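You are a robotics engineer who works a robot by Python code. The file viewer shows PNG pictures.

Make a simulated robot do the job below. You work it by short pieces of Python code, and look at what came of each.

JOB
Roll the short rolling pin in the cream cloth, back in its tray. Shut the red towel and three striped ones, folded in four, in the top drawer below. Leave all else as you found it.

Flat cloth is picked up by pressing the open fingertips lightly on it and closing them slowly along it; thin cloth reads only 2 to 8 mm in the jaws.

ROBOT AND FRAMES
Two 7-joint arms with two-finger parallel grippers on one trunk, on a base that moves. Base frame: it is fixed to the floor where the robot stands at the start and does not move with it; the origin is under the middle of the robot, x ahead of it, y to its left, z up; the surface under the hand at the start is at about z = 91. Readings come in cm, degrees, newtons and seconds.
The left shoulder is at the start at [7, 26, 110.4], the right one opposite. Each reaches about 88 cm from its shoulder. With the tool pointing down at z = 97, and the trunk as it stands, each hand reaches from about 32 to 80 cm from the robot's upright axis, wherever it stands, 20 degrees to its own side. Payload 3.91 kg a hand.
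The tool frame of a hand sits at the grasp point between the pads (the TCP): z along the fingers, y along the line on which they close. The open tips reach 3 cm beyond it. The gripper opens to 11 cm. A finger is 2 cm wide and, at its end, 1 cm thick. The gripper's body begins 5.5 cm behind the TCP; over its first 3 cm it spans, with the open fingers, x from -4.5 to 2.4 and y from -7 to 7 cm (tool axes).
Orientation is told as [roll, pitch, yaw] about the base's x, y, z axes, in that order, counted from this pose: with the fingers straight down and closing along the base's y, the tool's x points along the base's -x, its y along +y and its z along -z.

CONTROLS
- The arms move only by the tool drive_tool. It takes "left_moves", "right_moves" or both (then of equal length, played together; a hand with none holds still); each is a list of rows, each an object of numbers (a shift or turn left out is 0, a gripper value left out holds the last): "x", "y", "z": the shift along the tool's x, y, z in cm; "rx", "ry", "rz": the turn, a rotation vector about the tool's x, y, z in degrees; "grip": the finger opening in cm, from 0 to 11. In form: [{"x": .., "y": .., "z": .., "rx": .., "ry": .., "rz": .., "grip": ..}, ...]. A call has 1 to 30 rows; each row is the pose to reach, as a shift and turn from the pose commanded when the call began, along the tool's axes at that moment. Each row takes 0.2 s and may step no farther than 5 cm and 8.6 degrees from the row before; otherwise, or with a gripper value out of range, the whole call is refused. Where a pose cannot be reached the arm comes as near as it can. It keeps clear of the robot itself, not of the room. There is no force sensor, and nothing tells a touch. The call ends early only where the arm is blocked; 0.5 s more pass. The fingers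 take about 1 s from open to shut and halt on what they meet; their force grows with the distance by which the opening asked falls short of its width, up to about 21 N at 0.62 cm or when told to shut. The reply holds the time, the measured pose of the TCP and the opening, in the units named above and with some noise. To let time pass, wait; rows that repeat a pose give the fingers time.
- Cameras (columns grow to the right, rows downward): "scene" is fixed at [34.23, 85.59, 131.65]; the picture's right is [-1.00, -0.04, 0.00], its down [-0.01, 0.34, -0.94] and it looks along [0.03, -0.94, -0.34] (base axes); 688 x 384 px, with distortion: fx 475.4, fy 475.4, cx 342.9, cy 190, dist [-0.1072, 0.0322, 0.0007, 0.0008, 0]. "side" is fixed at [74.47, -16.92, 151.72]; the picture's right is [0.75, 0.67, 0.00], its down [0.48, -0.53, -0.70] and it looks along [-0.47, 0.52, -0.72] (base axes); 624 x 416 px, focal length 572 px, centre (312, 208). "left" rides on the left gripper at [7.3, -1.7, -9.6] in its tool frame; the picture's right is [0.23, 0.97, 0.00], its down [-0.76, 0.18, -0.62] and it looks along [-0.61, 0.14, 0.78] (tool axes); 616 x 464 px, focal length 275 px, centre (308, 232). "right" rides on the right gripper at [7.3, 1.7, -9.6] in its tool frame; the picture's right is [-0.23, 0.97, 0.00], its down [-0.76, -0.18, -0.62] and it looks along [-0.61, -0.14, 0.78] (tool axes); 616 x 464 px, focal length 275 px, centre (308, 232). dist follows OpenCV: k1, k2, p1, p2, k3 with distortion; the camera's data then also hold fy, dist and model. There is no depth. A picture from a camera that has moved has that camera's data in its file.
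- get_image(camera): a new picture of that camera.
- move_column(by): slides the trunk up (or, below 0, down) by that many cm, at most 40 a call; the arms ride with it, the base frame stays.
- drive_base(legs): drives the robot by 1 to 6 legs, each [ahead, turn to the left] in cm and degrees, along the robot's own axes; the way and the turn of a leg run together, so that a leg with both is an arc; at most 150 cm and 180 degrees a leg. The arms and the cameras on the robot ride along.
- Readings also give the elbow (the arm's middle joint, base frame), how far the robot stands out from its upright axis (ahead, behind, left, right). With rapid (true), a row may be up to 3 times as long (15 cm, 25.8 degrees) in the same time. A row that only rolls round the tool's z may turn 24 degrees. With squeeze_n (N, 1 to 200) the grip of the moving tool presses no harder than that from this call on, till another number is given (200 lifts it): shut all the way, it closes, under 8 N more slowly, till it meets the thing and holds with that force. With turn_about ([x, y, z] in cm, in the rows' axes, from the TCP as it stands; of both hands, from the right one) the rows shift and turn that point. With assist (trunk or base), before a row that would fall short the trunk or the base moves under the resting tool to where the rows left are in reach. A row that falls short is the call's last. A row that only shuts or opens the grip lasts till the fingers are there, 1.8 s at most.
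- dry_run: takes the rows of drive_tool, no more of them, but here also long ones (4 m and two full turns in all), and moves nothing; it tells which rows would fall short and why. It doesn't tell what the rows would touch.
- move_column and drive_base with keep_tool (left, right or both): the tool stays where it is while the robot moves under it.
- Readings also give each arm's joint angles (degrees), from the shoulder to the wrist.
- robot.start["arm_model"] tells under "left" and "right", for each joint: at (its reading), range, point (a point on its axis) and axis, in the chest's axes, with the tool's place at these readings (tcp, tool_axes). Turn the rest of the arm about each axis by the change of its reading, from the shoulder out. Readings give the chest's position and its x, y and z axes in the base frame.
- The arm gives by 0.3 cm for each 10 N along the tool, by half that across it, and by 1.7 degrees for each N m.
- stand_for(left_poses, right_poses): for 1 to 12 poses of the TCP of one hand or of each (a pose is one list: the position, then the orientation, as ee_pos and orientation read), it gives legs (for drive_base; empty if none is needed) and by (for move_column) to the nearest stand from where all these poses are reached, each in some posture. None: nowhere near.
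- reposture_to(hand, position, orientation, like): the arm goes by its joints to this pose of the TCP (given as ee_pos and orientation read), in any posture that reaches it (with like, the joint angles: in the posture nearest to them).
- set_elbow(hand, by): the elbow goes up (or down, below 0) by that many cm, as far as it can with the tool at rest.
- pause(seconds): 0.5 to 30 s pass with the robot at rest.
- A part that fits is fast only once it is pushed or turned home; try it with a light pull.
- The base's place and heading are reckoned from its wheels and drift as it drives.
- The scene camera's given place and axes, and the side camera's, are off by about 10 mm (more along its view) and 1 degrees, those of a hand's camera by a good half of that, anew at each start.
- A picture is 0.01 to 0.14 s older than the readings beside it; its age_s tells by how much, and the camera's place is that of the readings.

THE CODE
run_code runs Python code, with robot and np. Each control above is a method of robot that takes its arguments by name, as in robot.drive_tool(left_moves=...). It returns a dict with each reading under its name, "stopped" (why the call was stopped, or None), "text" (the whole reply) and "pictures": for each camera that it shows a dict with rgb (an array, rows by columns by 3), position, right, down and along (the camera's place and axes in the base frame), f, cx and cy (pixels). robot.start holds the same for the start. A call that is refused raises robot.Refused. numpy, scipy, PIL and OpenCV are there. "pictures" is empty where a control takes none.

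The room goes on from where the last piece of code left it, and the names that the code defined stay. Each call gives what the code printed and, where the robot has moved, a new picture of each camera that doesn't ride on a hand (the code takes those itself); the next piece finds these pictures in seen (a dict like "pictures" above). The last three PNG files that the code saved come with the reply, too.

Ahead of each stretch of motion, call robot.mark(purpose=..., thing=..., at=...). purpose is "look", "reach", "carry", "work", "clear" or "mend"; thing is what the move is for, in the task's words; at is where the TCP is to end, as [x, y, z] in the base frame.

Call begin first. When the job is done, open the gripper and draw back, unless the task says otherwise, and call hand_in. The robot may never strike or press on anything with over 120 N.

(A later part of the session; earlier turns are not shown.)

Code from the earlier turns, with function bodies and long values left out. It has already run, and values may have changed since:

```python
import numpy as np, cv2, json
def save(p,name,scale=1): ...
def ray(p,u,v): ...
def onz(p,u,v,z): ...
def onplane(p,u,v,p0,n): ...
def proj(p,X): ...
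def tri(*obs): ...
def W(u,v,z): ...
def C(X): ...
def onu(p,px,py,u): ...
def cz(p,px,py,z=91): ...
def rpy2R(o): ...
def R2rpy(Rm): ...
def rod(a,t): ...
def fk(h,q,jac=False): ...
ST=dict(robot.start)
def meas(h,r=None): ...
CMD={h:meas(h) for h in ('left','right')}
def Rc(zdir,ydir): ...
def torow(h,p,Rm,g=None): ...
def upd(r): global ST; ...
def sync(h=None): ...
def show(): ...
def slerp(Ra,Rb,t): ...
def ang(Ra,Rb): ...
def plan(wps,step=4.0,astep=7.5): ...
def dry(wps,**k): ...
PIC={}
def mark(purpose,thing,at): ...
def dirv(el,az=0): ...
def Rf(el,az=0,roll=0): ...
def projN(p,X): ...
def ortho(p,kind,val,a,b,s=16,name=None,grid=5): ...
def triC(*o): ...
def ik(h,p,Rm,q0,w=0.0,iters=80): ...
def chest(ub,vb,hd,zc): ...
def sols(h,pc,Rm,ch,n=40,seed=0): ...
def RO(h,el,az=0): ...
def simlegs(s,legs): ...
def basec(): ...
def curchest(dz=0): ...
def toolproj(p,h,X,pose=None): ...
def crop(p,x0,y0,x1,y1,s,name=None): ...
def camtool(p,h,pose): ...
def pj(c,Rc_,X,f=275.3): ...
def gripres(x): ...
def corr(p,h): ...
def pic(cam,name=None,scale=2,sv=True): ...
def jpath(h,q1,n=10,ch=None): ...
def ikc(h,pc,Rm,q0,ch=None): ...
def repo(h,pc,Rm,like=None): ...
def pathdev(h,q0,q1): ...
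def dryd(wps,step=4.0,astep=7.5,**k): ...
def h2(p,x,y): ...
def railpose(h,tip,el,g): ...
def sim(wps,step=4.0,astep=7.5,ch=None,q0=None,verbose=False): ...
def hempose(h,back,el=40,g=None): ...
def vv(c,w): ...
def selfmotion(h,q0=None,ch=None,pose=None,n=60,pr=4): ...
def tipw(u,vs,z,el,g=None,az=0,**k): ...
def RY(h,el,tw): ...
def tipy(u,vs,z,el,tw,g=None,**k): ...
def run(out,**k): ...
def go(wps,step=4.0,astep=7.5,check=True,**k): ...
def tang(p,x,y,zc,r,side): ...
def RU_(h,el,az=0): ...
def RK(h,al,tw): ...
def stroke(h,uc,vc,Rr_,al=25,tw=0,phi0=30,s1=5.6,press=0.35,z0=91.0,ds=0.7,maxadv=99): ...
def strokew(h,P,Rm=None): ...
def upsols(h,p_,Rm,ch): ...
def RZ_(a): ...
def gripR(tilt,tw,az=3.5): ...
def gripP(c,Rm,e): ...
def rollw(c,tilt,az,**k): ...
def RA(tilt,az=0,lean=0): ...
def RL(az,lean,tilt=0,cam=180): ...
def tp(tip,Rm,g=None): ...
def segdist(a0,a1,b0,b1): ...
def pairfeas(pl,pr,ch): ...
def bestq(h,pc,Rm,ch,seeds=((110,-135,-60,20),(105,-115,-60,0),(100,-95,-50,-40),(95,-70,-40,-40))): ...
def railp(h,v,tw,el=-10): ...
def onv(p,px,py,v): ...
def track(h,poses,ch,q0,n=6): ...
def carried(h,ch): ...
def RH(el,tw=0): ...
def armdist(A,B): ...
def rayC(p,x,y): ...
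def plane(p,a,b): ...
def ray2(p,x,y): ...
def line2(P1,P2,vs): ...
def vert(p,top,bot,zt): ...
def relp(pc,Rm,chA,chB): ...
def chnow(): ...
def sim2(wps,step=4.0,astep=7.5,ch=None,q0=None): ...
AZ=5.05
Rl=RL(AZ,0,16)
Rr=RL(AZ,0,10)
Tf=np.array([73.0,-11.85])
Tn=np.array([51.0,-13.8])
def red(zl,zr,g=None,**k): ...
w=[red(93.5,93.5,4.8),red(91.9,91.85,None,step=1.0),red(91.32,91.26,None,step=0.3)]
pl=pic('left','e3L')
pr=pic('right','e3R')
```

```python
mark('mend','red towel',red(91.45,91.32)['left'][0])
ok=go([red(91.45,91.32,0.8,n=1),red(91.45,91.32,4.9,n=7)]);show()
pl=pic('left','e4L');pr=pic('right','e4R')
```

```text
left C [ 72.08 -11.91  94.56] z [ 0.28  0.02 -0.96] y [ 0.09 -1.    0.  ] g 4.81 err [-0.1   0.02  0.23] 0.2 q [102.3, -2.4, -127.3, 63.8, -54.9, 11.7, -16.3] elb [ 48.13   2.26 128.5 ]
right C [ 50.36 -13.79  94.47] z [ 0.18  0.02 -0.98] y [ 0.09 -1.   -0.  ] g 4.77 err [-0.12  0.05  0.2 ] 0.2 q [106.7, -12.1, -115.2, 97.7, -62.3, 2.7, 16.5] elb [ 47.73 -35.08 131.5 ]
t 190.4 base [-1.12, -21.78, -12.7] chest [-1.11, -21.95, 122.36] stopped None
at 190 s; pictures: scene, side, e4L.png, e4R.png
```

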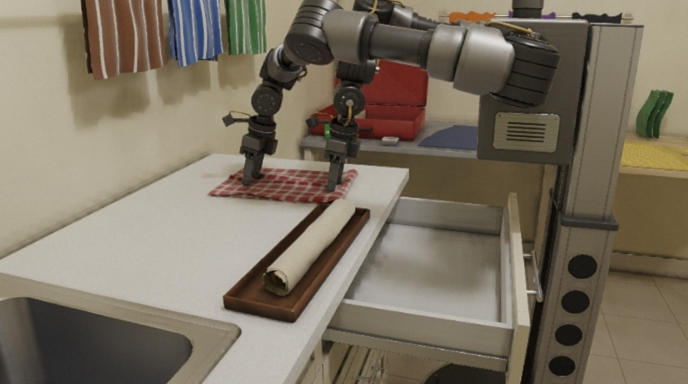

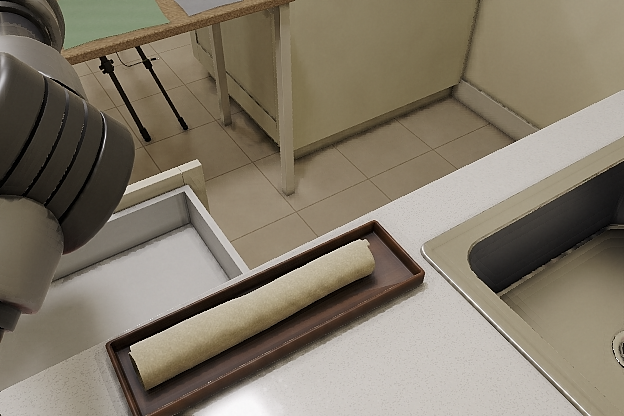

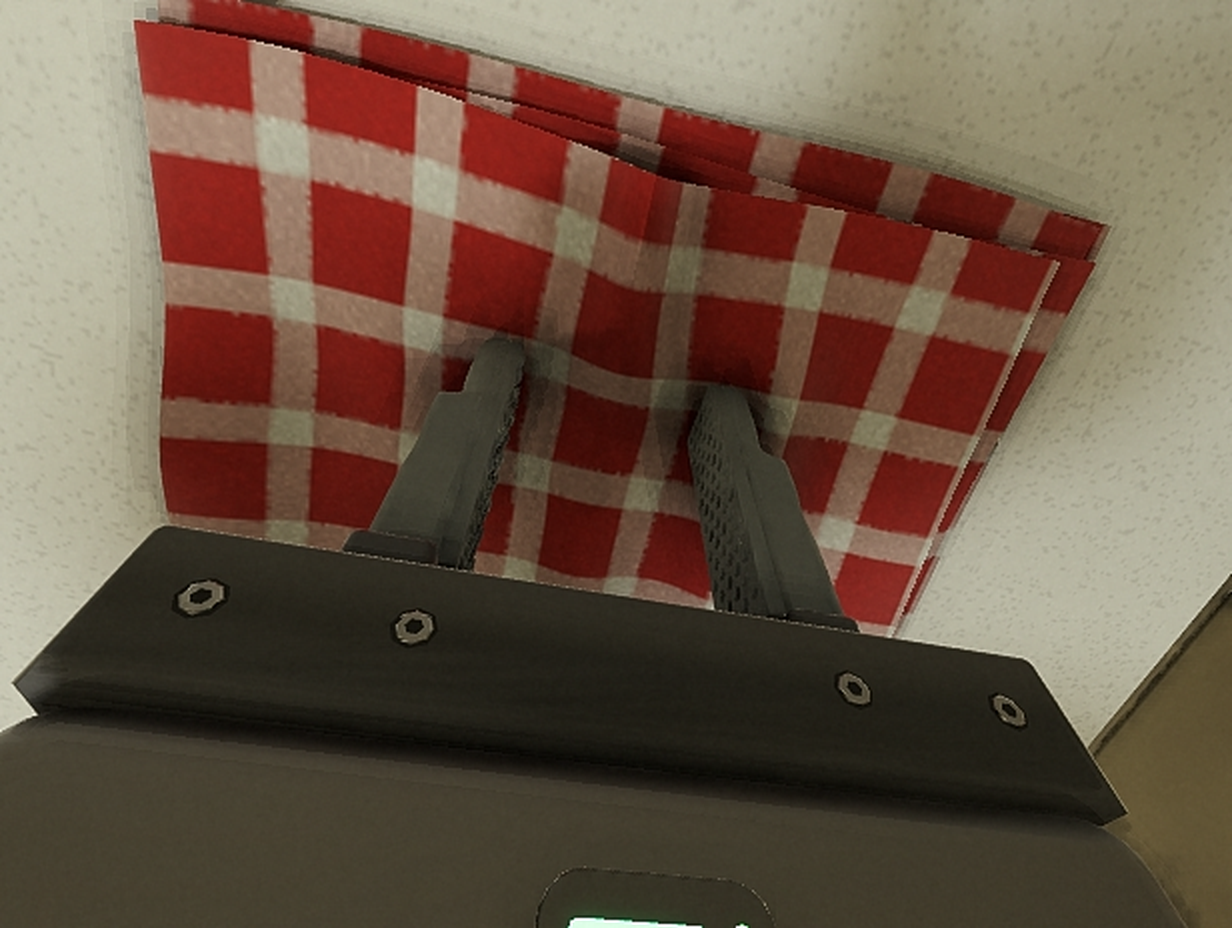

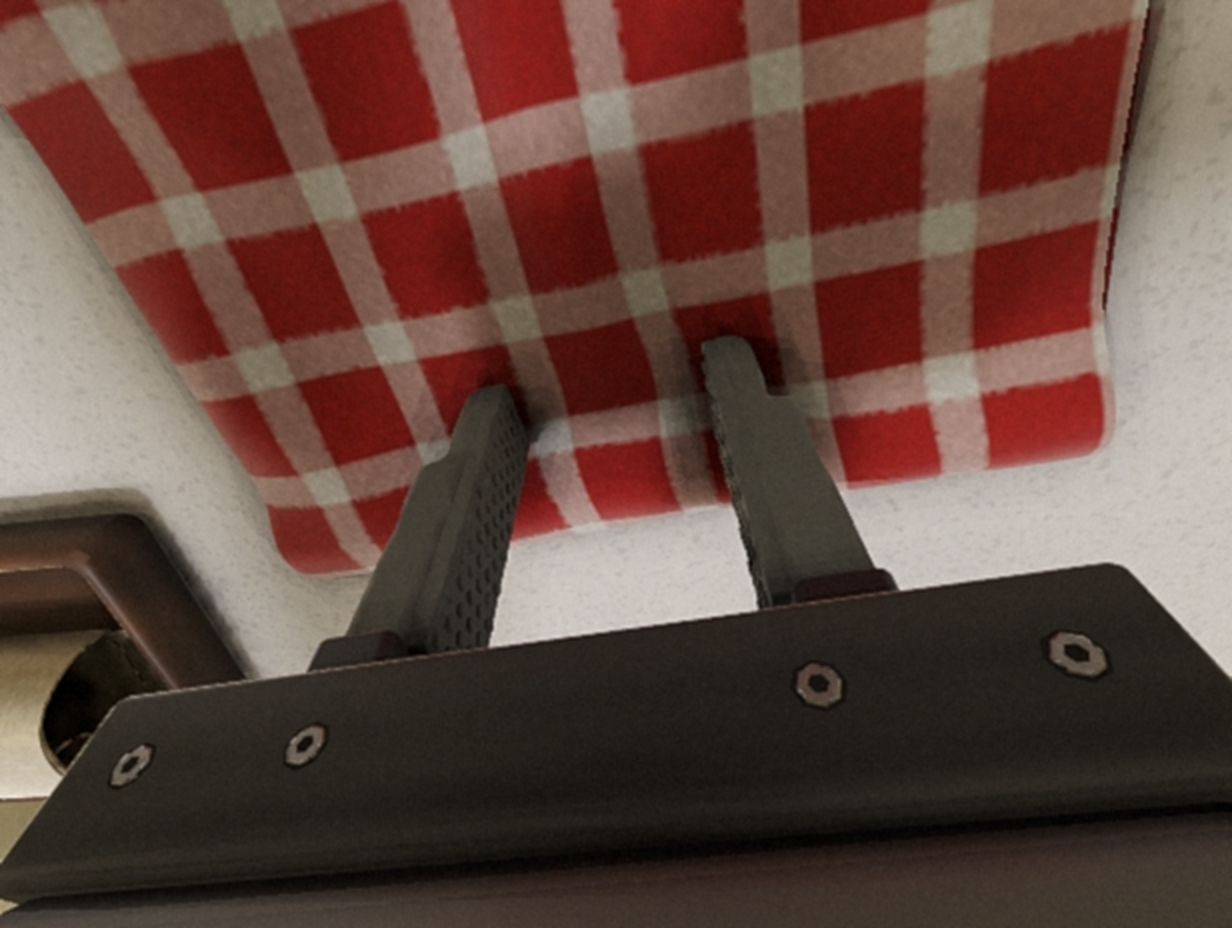

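```python
crop(PIC['d2L'],440,170,616,335,7,'c1');crop(pic('scene','s6',sv=False),70,0,280,90,7,'c2');crop(PIC['d4L'],470,170,616,335,7,'c3')
```

```text
at 190 s; pictures: c1.png, c2.png, c3.png
```

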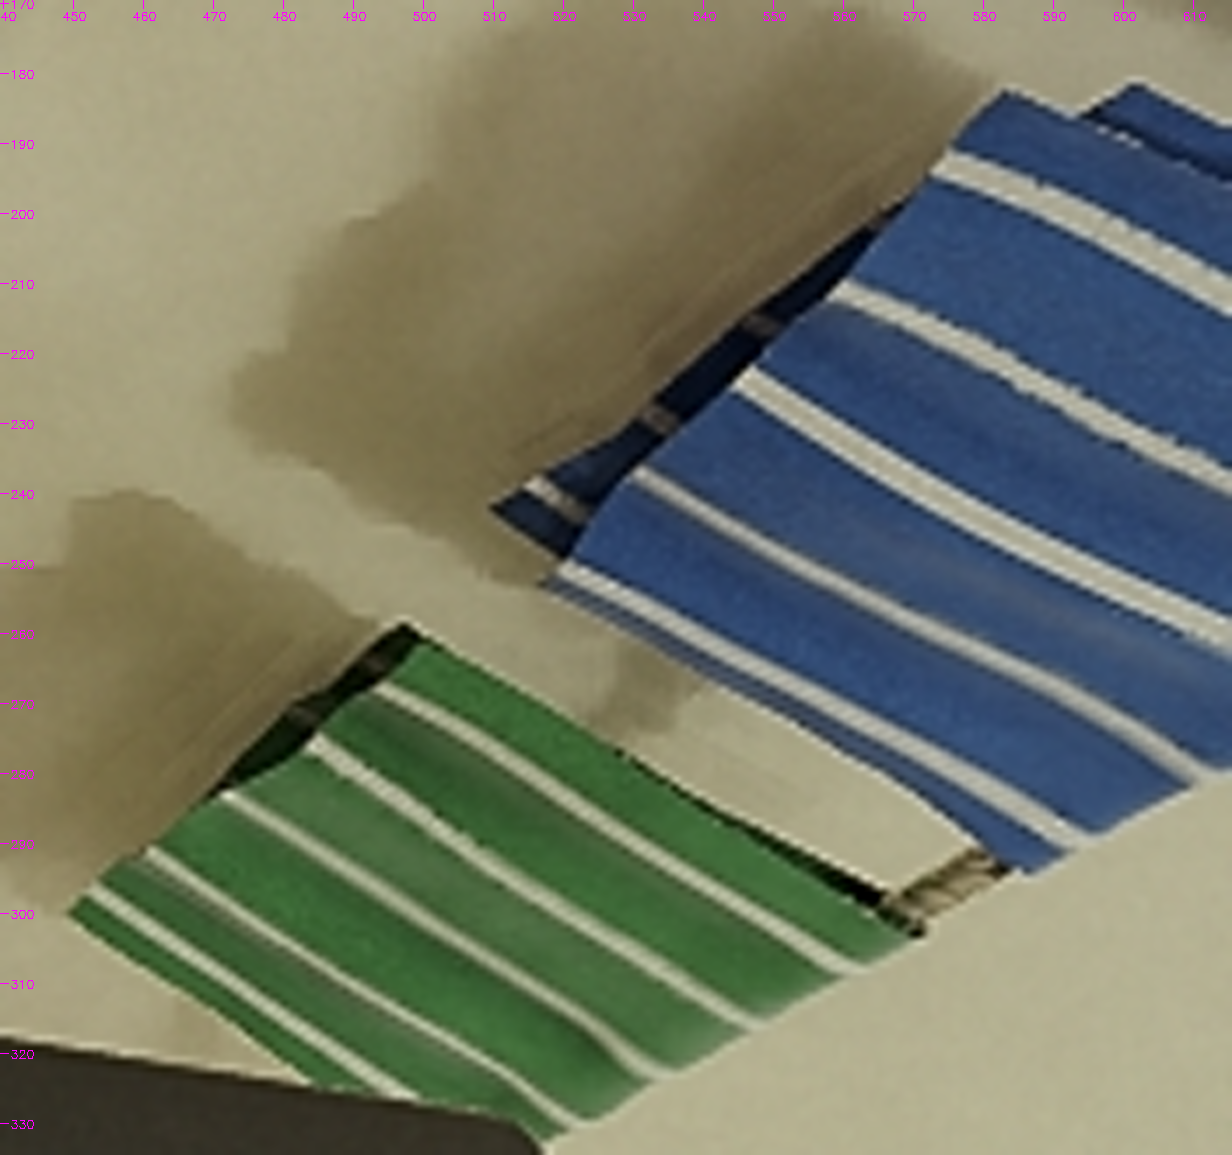

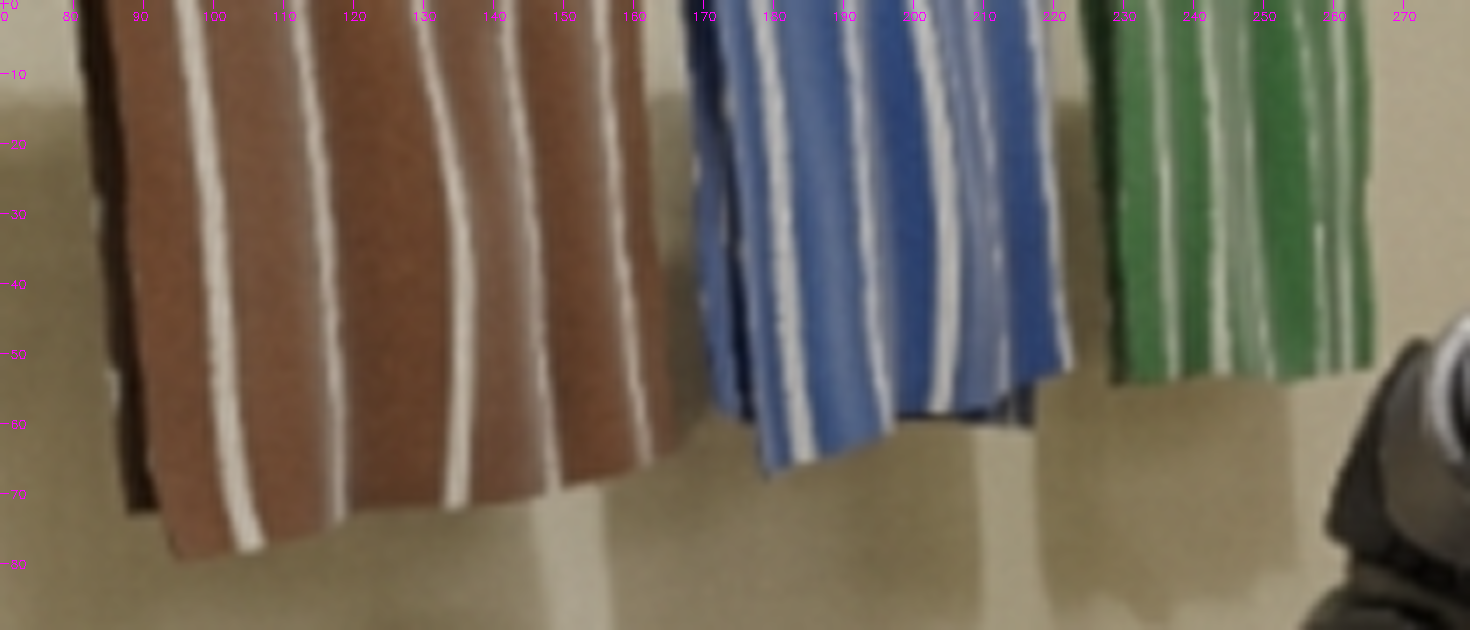

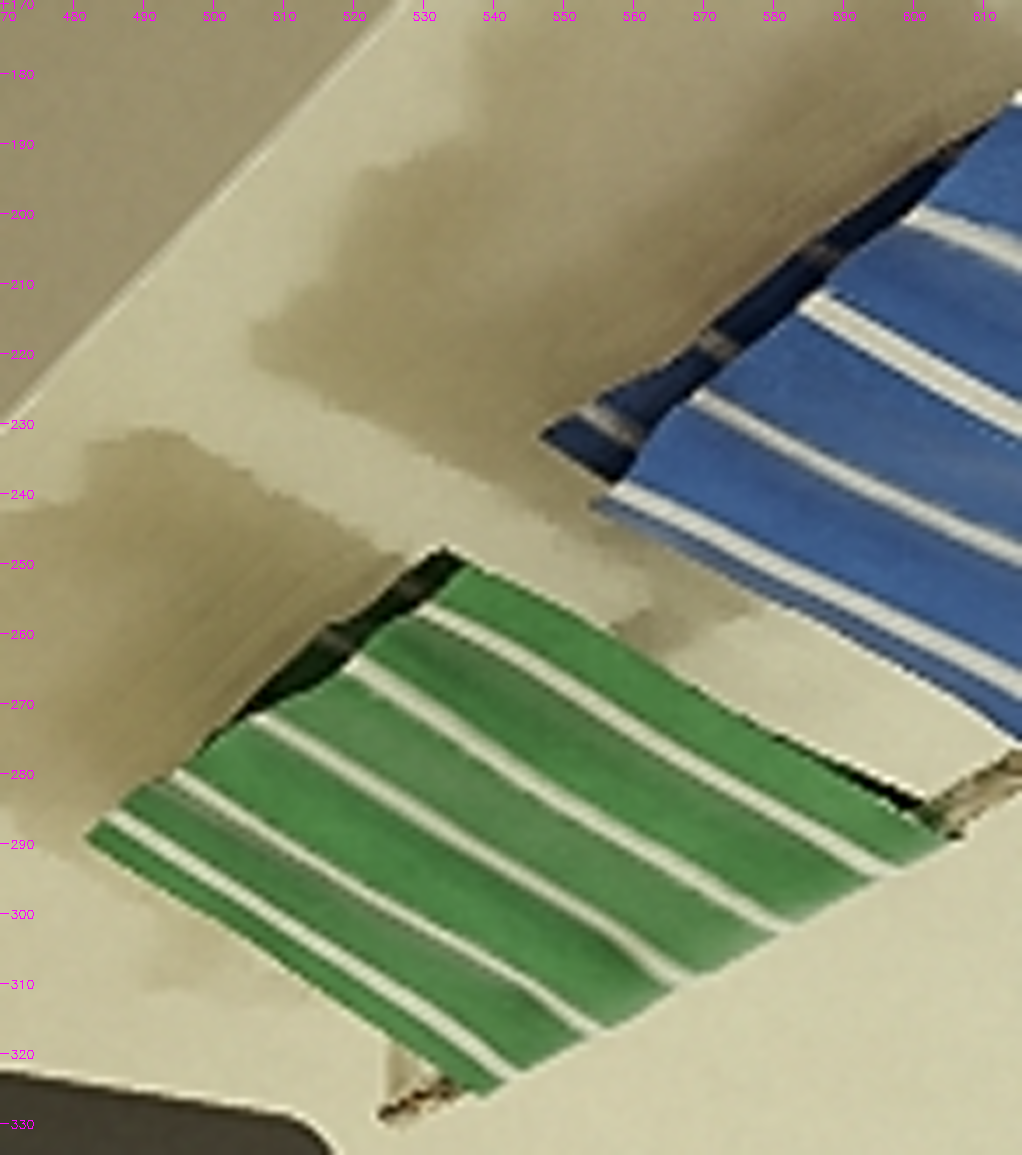

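```python
a=ortho(pr,'top',92.0,(-30,2),(42,60),24,'o')
nose=np.array([47.1,-14.15]);aa=np.array([np.cos(np.radians(4.6)),np.sin(np.radians(4.6))])
Rs=RO('left',-85,4.6)
def scp(s,z,g=None,Rm=Rs): return tp([*(nose+s*aa),z],Rm,g)
Rpark=(np.array([50,-47,112.]),RO('right',-55,10),4.5)
w1=[red(91.5,91.37,6.0,n=1),red(95.5,96,None,n=2),
    {'left':tp([62,-12,99],slerp(Rl,Rs,.45),5),'right':(np.array([49,-32,106.]),slerp(Rr,Rpark[1],.5),5)},
    {'left':scp(1.3,96,4.2),'right':Rpark}]
sim2(w1);print(dryd(w1))
q=ikc('left',*scp(1.3,96)[:2],ST['left_joint angles'])[0]
Rc1=RO('left',-55,-90)
for zc in (122.3,):
    mg,em,P,Q=track('left',[scp(1.3,96)[:2],scp(3,91.2)[:2],tp([55,-14,106],RO('left',-70,0))[:2],tp([52,-18,116],RO('left',-55,-30))[:2]],chnow(),q);print(mg,em,Q)
ch1=chest(*basec(),134.3)
mg,em,P,Q=track('left',[tp([52,-18,128],RO('left',-55,-30))[:2],tp([43,-25,128],Rc1)[:2]],ch1,Q[-1]);print(mg,em,Q)
for leg in ([-20,0],[-21,8]):
    b=simlegs(basec(),[leg]);ch2=chest(*b,134.3);s0=relp(*tp([43,-25,128],Rc1)[:2],ch1,ch2)
    mg,em,P,Q2=track('left',[s0,tp([22.5,-26,110],Rc1)[:2],tp([22.5,-15,100],Rc1)[:2],tp([22.5,4,80],RO('left',-62,-90))[:2]],ch2,Q[-1]);print(b.round(1),s0[0].round(),mg,em,Q2,P[:,3].min(0))
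```

```text
left n 16 err 0.0 margin 6 minz elb 128 w5 119 end [ 103    8 -100  116  -78    3  109] elb [ 48.   9. 130.]
right n 16 err 2.6 margin 0 minz elb 131 w5 121 end [ 145   42 -132  144  -57  -15   89] elb [ 33. -70. 145.]
arm dist [14, 14, 14, 16, 18, 19, 20, 21, 23, 23, 24, 25, 27, 29, 31, 33]
(16, 'right hand would fall short: row 13, 14, 15, 16 (row 13: joint 3, 4 at its end (1 is at the shoulder); short by 0.6 cm and 2.0 degrees; the last pose is in reach with the trunk moved by -5.0 cm; with assist the robot looks for a place from which the rows are in reach)')
1.2556444561581372 0.002703371599166636 [array([  97.,    7., -103.,  110.,  -77.,   -2.,  104.]), array([113.,   9., -96., 113., -83.,   1., 102.]), array([121.,  15., -85., 126., -77.,  -3.,  83.])]
9.968701481594863 0.0010871726302810227 [array([111.,  18., -77., 122., -60.,  16.,  25.])]
[-15.3 -22.2   2.7] [ 23. -24. 130.] 15.81464553153026 0.0037789314535288904 [array([ 90.,  17., -90., 126., -56.,  -9.,  13.]), array([ 77.,  36., -96., 127., -49., -13., -11.]), array([  58.,   51., -105.,  101.,  -35.,   -4.,  -54.])] [ 10.78  13.93 120.02]
[-16.1 -23.7  10.7] [ 22. -20. 130.] 21.23996797178691 0.0027706296746489627 [array([ 91.,  11., -91., 118., -54.,  -3.,   5.]), array([ 80.,  28., -98., 118., -49.,  -5., -17.]), array([  64.,   41., -109.,   92.,  -38.,    3.,  -56.])] [  8.24  14.43 120.19]
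at 190 s; pictures: scene, side, o.png
```

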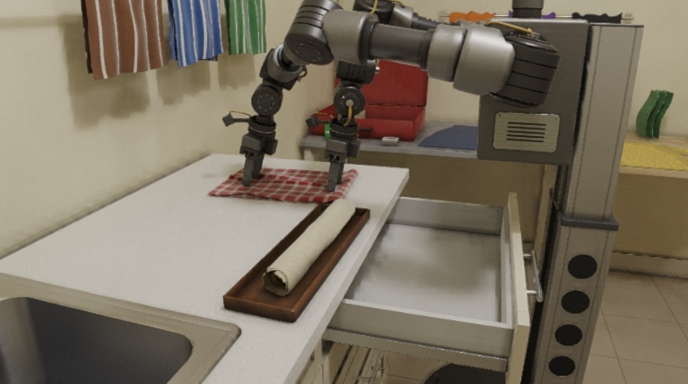

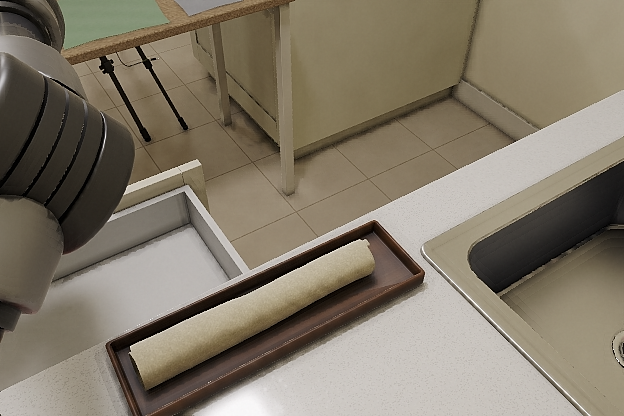

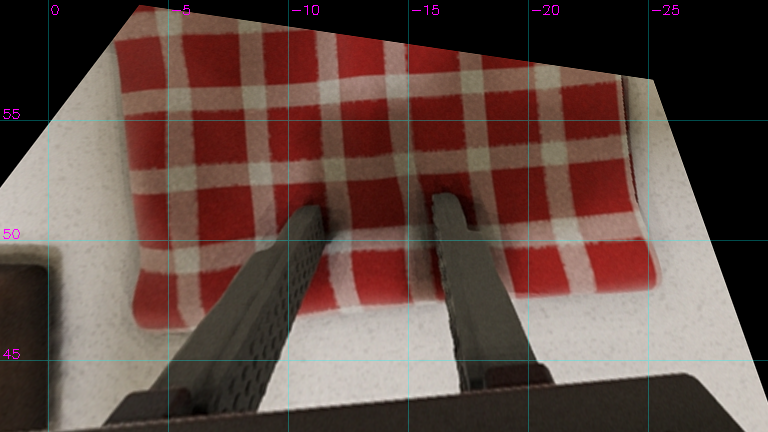

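```python
Rpark=(np.array([62,-42,110.]),RO('right',-50,8),4.5)
w1=[red(91.5,91.37,6.0,n=1),red(95.5,96,None,n=2),
    {'left':tp([63,-12,99],slerp(Rl,Rs,.45),5),'right':(np.array([52,-31,106.]),slerp(Rr,Rpark[1],.5),5)},
    {'left':scp(1.3,95.5,4.2),'right':Rpark}]
sim2(w1)
mark('reach','red towel',scp(1.3,91.2)[0])
go(w1);show()
pl=pic('left','f1L');pr=pic('right','f1R')
a=ortho(pl,'top',92.0,(-30,2),(40,62),24,'o')
```

```text
left n 17 err 0.0 margin 5 minz elb 128 w5 119 end [ 102    8 -100  116  -79    3  109] elb [ 48.   9. 130.]
right n 17 err 0.0 margin 11 minz elb 131 w5 121 end [ 120   37 -112  125  -67  -22   79] elb [ 42. -67. 137.]
arm dist [14, 14, 14, 15, 17, 18, 18, 19, 20, 21, 21, 21, 22, 24, 26, 28, 30]
left C [ 48.05 -14.12  98.58] z [ 0.09  0.01 -1.  ] y [0.99 0.08 0.09] g 4.18 err [-0.08 -0.05  0.09] 0.1 q [108.6, 6.6, -108.5, 116.8, -69.1, 4.7, 111.1] elb [ 46.93   7.74 133.5 ]
right C [ 61.88 -42.04 109.99] z [ 0.64  0.09 -0.76] y [-0.76 -0.11 -0.65] g 4.51 err [-0.12 -0.04 -0.01] 0.2 q [121.1, 36.8, -114.1, 125.5, -65.5, -22.4, 80.2] elb [ 41.73 -66.4  137.8 ]
t 195.0 base [-1.12, -21.78, -12.7] chest [-1.07, -22.06, 122.33] stopped None
at 195 s; pictures: scene, side, f1L.png, f1R.png, o.png
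```

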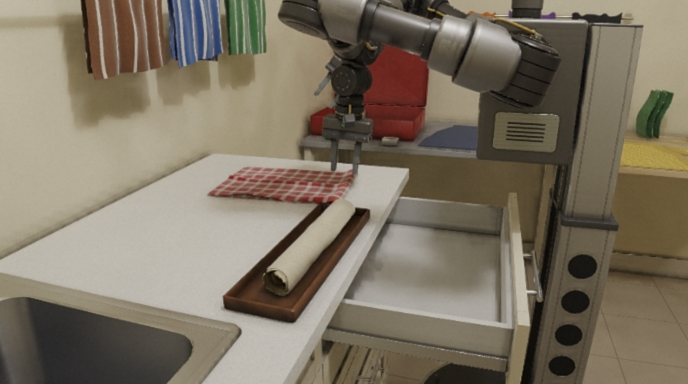

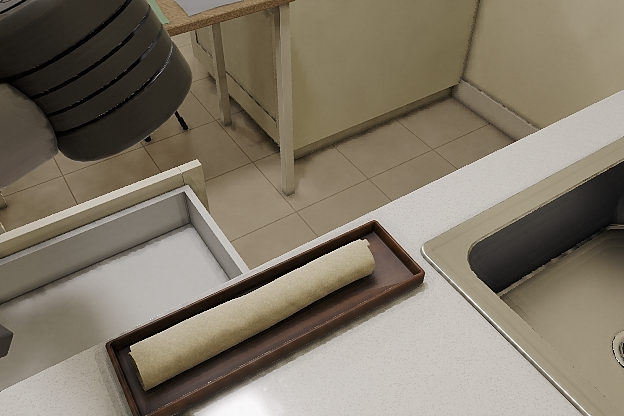

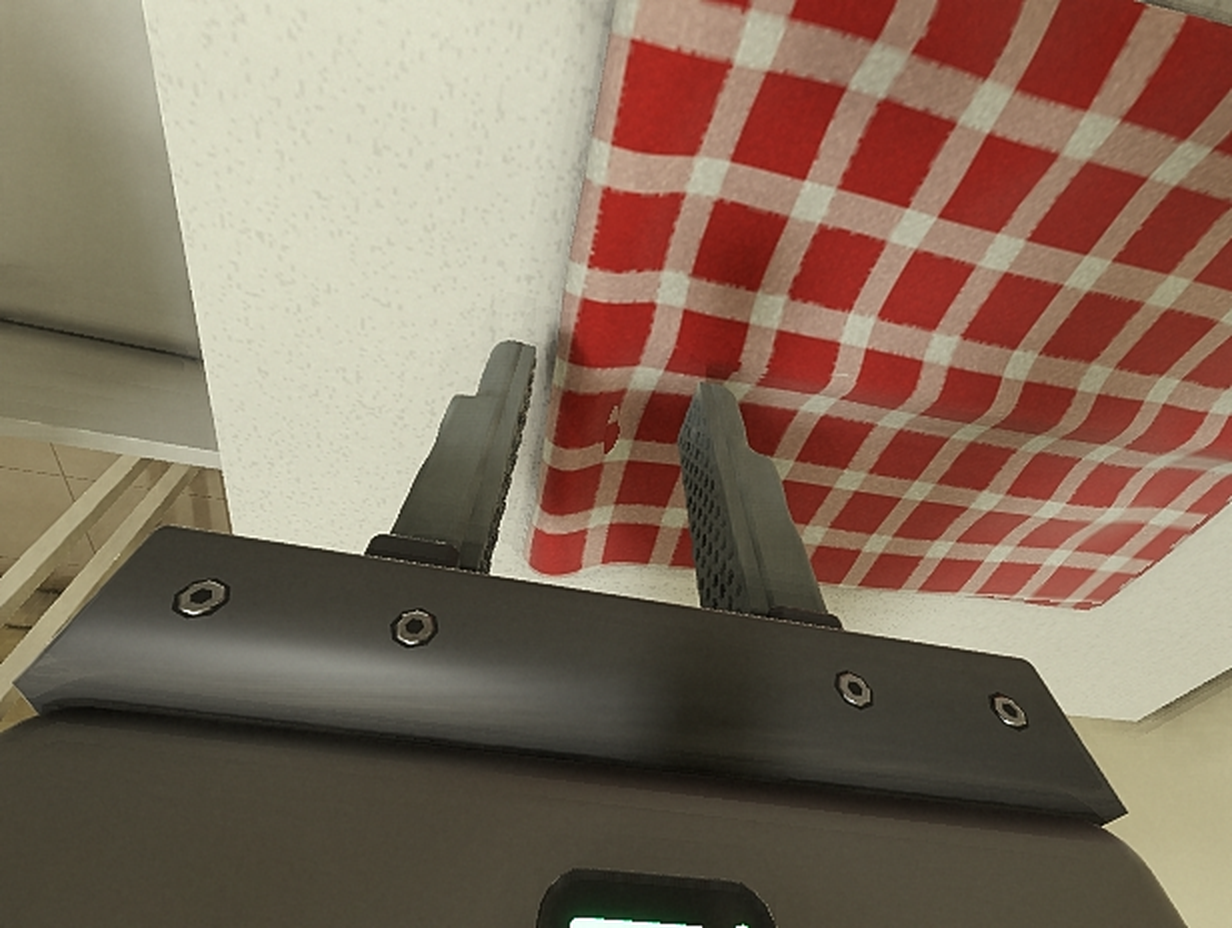

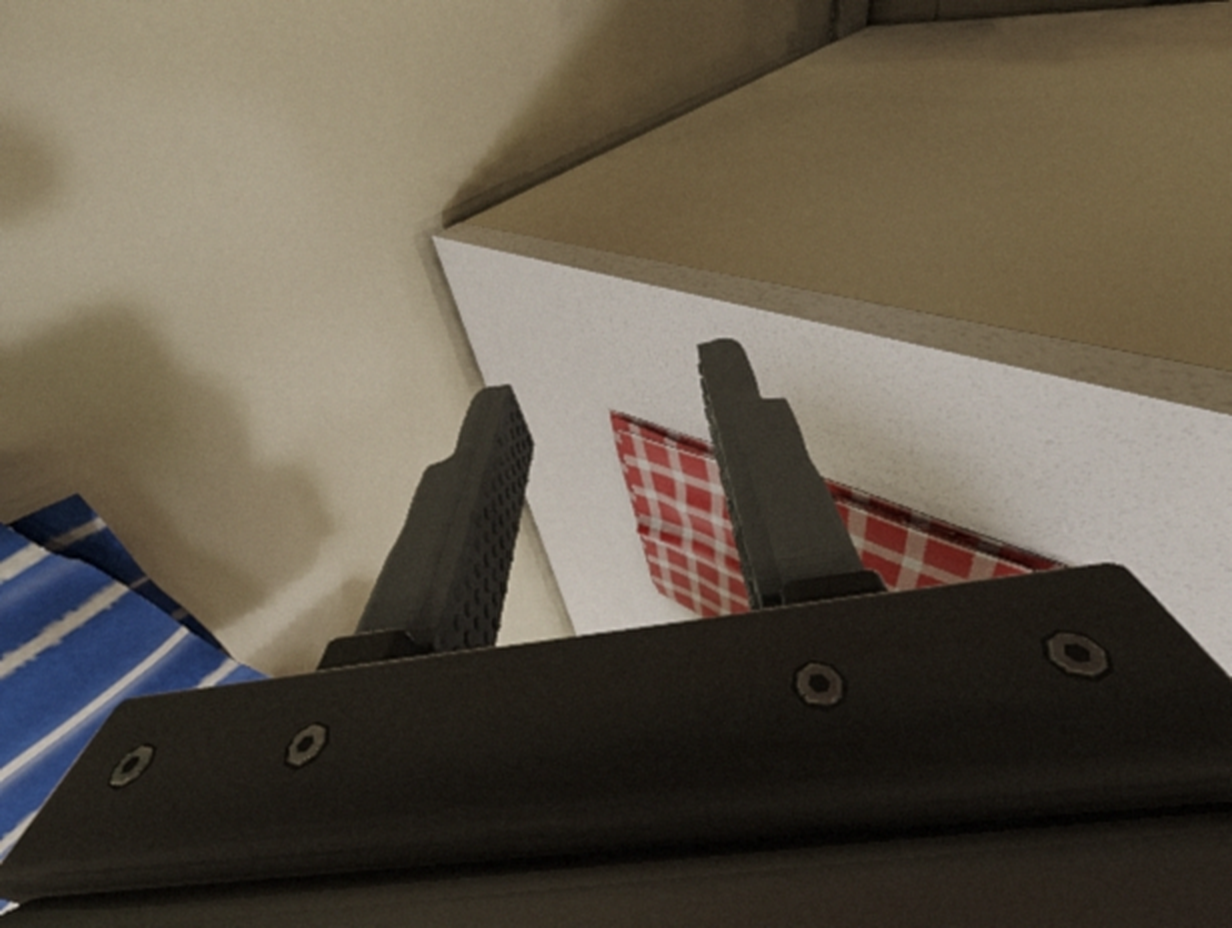

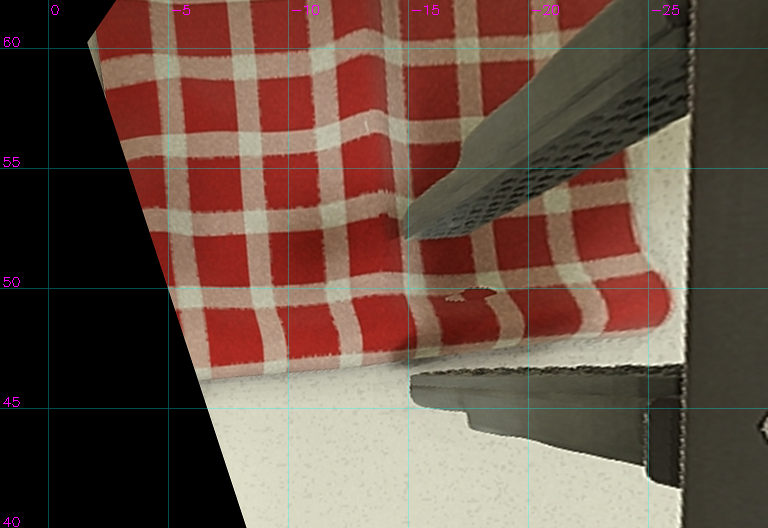

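```python
nose=np.array([47.0,-14.15])
go([{'left':scp(1.3,92.0,4.2),'step':1.8},{'left':scp(1.3,91.13),'step':0.45}]);show()
e=C(meas('left')[0]-CMD['left'][0])[2]
if 0.08<e<0.5:
    go([{'left':scp(3.4-0.4,91.15,0.8),'n':8},{'left':scp(3.4-0.35,91.25,0.0),'n':1}]);show()
pl=pic('left','f2L')
```

```text
left C [ 47.97 -14.07  94.29] z [ 0.09  0.01 -1.  ] y [0.99 0.08 0.09] g 4.22 err [-0.07 -0.    0.17] 0.1 q [103.4, 5.7, -111.4, 115.2, -68.2, -0.9, 110.0] elb [ 47.79   7.25 130.  ]
right C [ 61.91 -42.03 110.08] z [ 0.64  0.09 -0.76] y [-0.76 -0.11 -0.65] g 4.51 err [-0.09 -0.03  0.08] 0.2 q [121.2, 36.9, -114.1, 125.4, -65.5, -22.2, 80.1] elb [ 41.73 -66.4  137.8 ]
t 196.1 base [-1.12, -21.78, -12.7] chest [-1.07, -22.03, 122.34] stopped None
left C [ 49.68 -13.98  94.42] z [ 0.09  0.01 -1.  ] y [0.99 0.08 0.09] g 0.81 err [-0.1  -0.05  0.18] 0.3 q [103.3, 6.1, -111.6, 111.9, -68.0, 0.1, 106.3] elb [ 47.83   7.47 130.  ]
right C [ 61.89 -42.02 110.07] z [ 0.64  0.09 -0.76] y [-0.76 -0.11 -0.65] g 4.51 err [-0.11 -0.02  0.07] 0.2 q [121.2, 36.9, -114.1, 125.4, -65.5, -22.3, 80.1] elb [ 41.73 -66.4  137.8 ]
t 198.1 base [-1.12, -21.78, -12.7] chest [-1.09, -22.02, 122.33] stopped None
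at 198 s; pictures: scene, side, f2L.png
```

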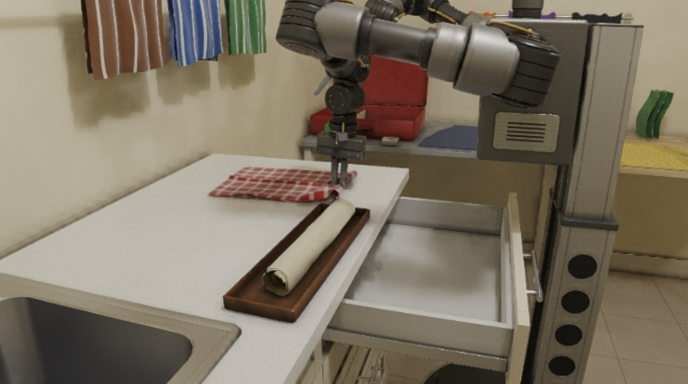

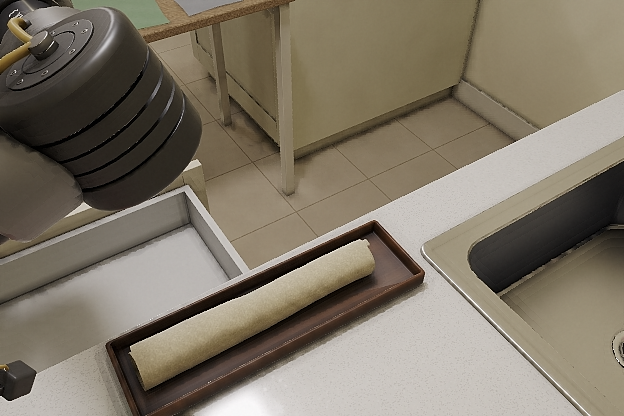

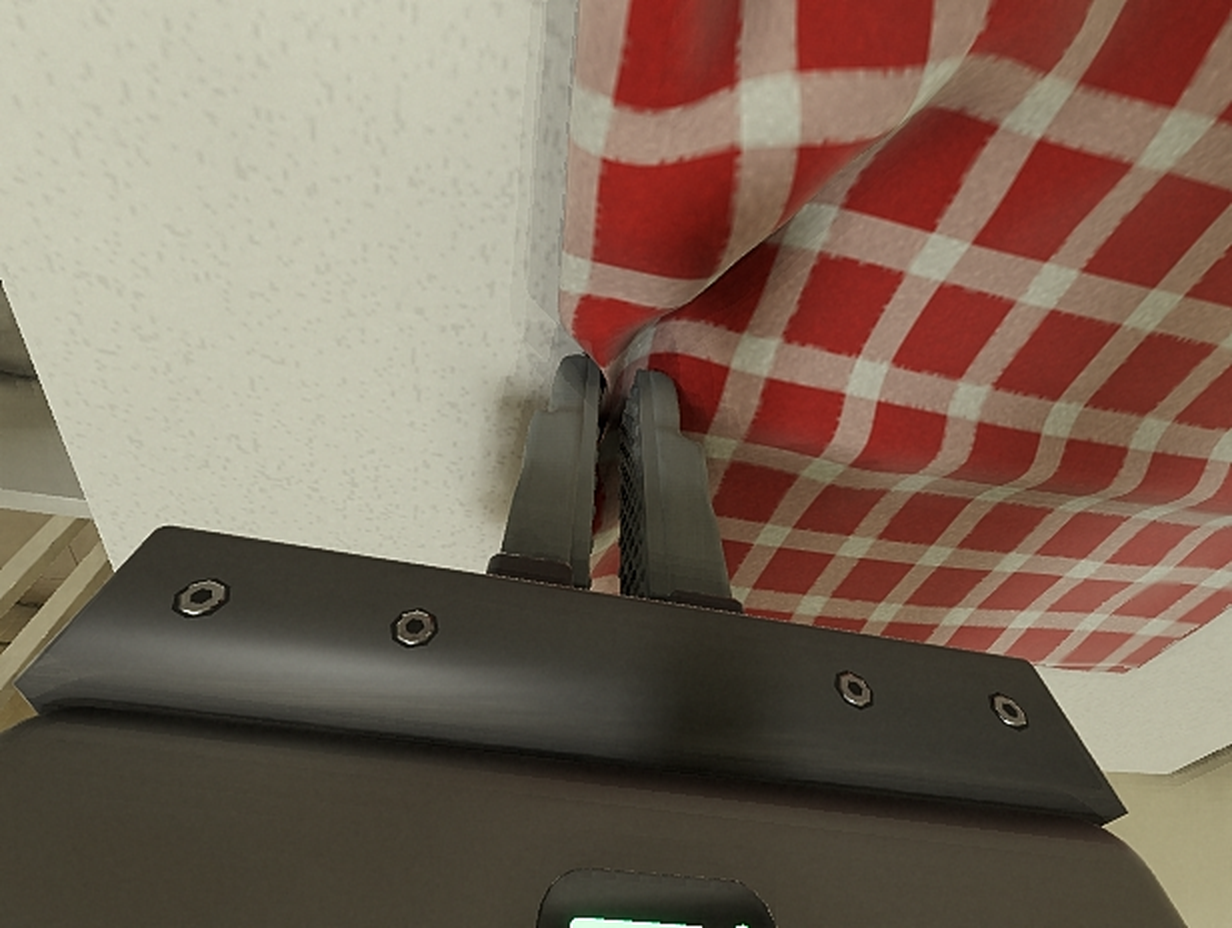

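```python
mark('carry','red towel',[22.5,4,83])
w=[{'left':tp([51,-14,94],Rs),'step':1.5},{'left':tp([56,-14,106],RO('left',-70,2)),'step':3}]
sim2(w);go(w);show()
pl=pic('left','f3L');pr=pic('right','f3R');crop(pic('scene','s7',sv=False),180,60,420,230,5,'c1')
```

```text
left n 7 err 0.0 margin 11 minz elb 131 w5 122 end [ 120    8 -106  112  -73    4  103] elb [ 44.   8. 140.]
right n 7 err 0.0 margin 18 minz elb 138 w5 132 end [ 121   37 -114  125  -66  -22   80] elb [ 42. -67. 138.]
arm dist [30, 30, 29, 29, 29, 29, 29]
left C [ 54.96 -14.02 108.9 ] z [ 0.34  0.01 -0.94] y [0.94 0.03 0.34] g 0.26 err [-0.02  0.02  0.08] 0.1 q [122.8, 6.7, -109.5, 112.5, -68.6, 4.9, 104.4] elb [ 43.12   7.63 142.1 ]
right C [ 61.96 -42.04 110.03] z [ 0.64  0.09 -0.76] y [-0.76 -0.11 -0.65] g 4.51 err [-0.04 -0.04  0.03] 0.2 q [121.1, 36.9, -114.1, 125.4, -65.5, -22.3, 80.1] elb [ 41.73 -66.4  137.8 ]
t 200.1 base [-1.12, -21.78, -12.7] chest [-1.02, -22.05, 122.37] stopped None
at 201 s; pictures: scene, side, f3L.png, f3R.png, c1.png
```

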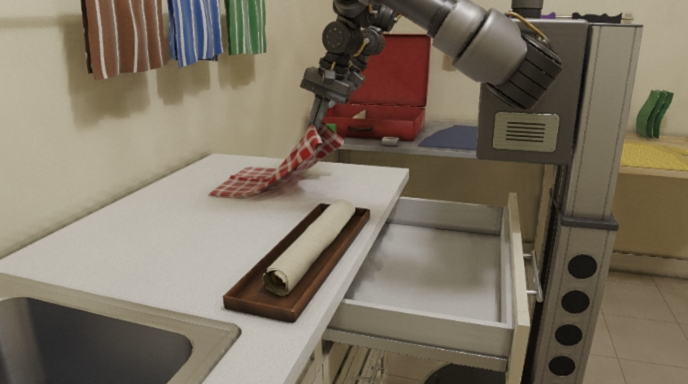

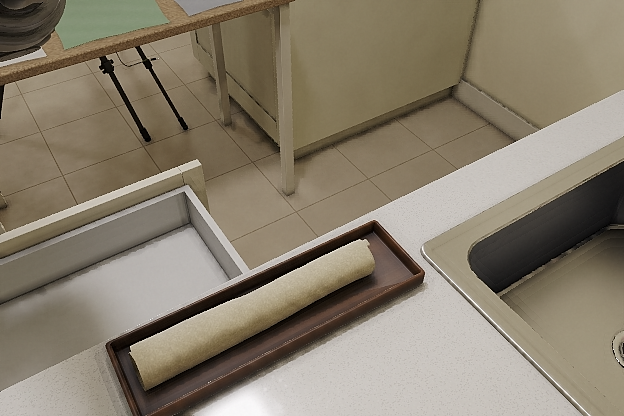

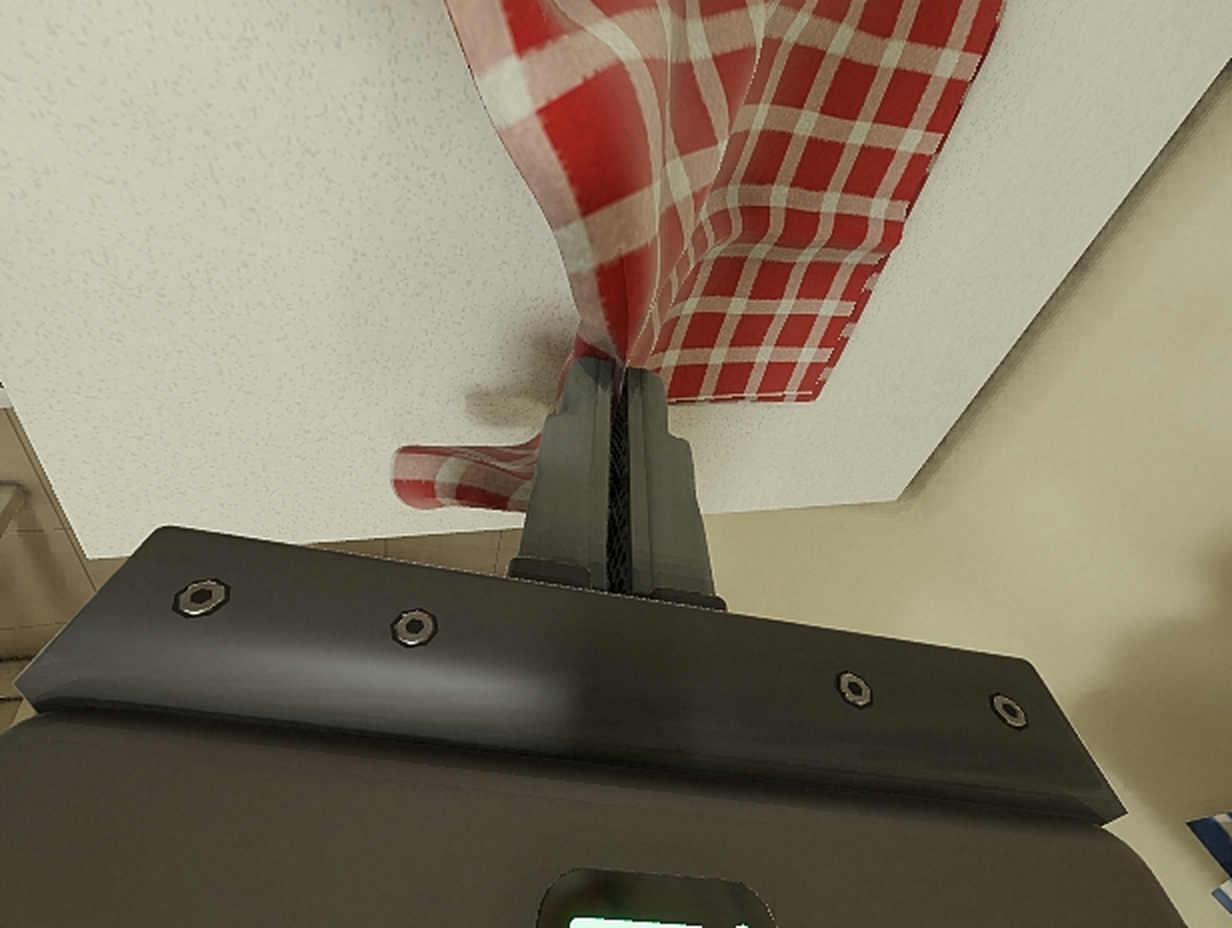

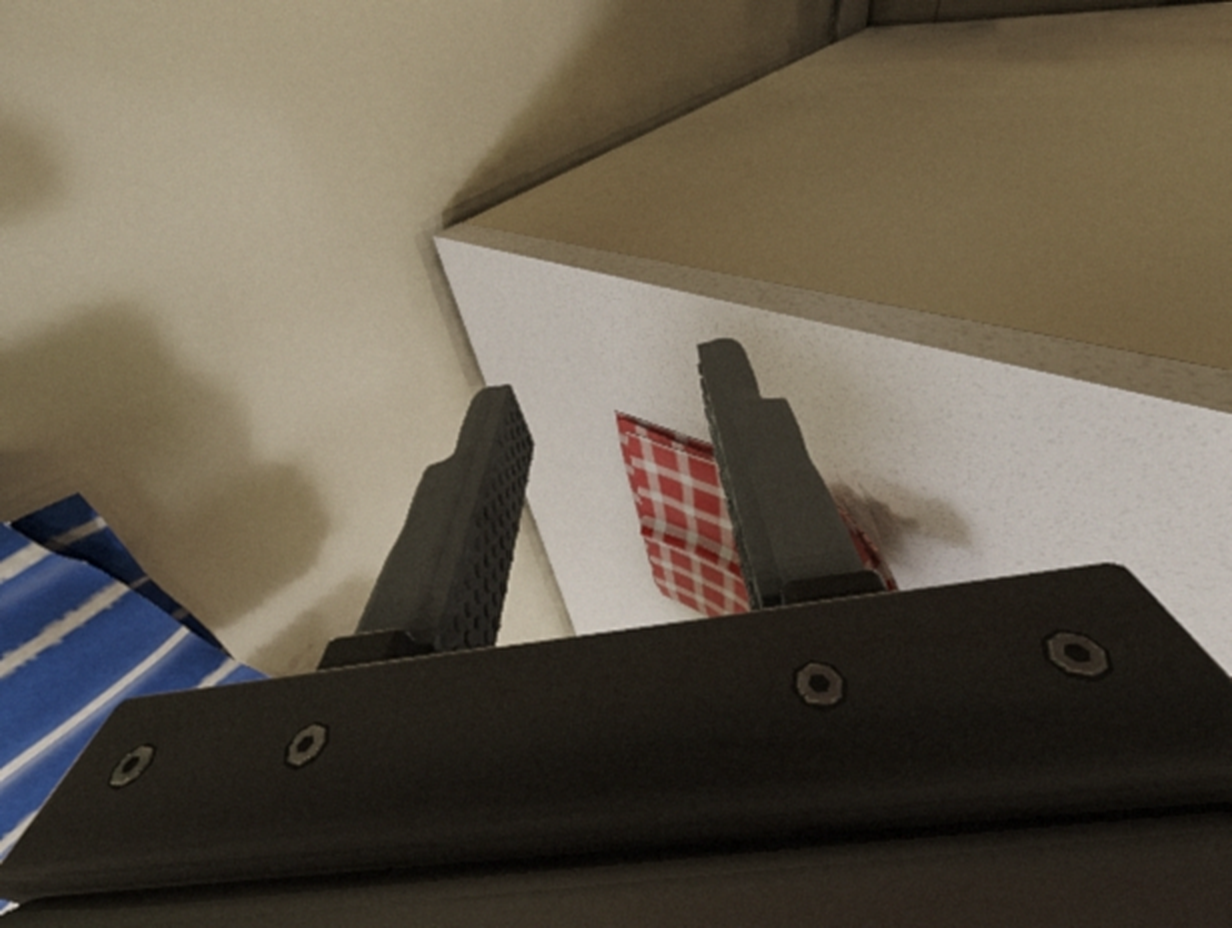

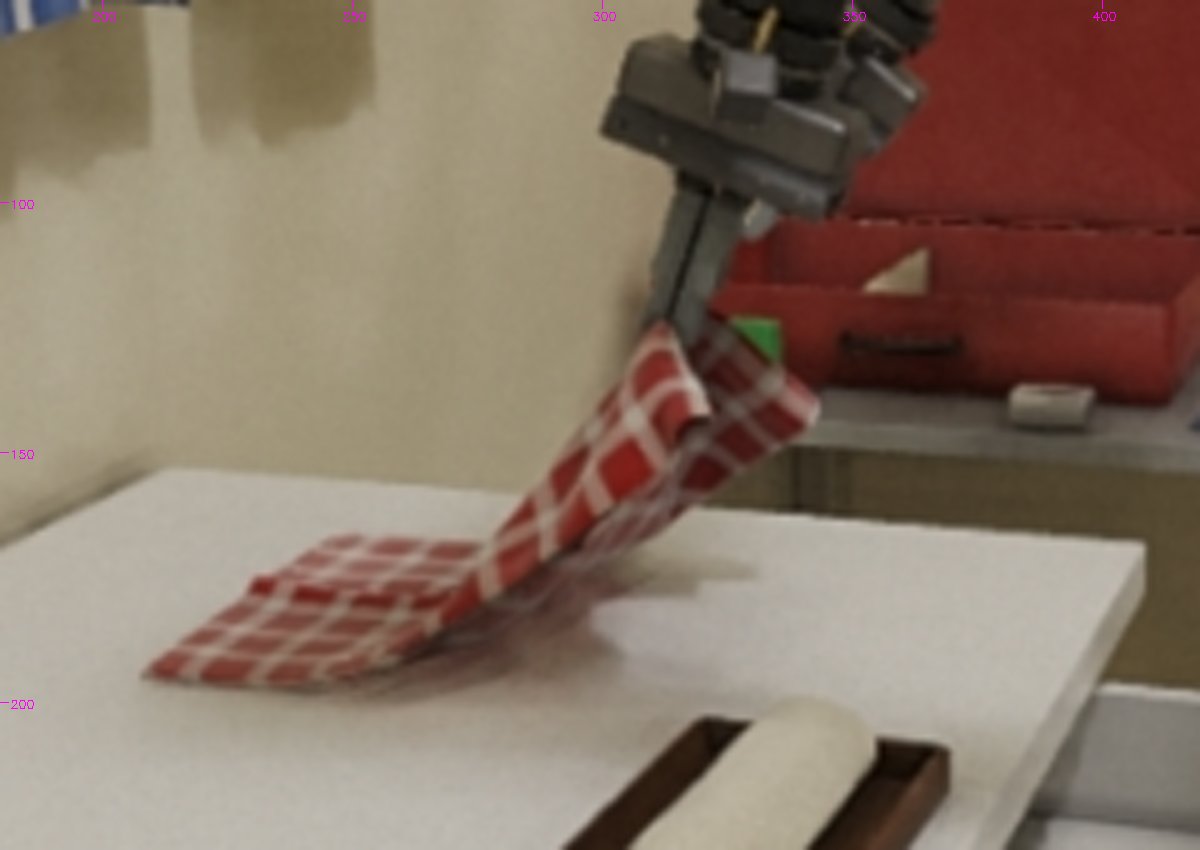

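```python
w=[{'left':tp([57,-16,115],RO('left',-58,-10)),'step':3}]
sim2(w);go(w)
r=upd(robot.move_column(by=11));sync();show()
pl=pic('left','f4L');pr=pic('right','f4R');crop(pic('scene','s7',sv=False),180,0,420,230,4,'c1')
```

```text
left n 3 err 0.0 margin 16 minz elb 144 w5 136 end [ 132    9 -105  116  -68    2   96] elb [ 39.   9. 147.]
right n 3 err 0.0 margin 18 minz elb 138 w5 132 end [ 121   37 -114  125  -66  -22   80] elb [ 42. -67. 138.]
arm dist [28, 28, 27]
left C [ 55.45 -15.74 128.49] z [ 0.52 -0.09 -0.85] y [ 0.84 -0.14  0.53] g 0.26 err [0. 0. 0.] 0.0 q [131.8, 9.3, -104.9, 116.0, -67.4, 1.6, 95.9] elb [ 39.28   9.16 157.9 ]
right C [ 62.01 -42.02 120.98] z [ 0.64  0.09 -0.76] y [-0.76 -0.11 -0.65] g 4.51 err [0. 0. 0.] 0.0 q [121.1, 36.9, -113.9, 125.4, -65.6, -22.2, 80.1] elb [ 41.76 -66.5  148.7 ]
t 204.6 base [-1.12, -21.78, -12.7] chest [-0.98, -22.05, 133.28] stopped None
at 206 s; pictures: scene, side, f4L.png, f4R.png, c1.png
```

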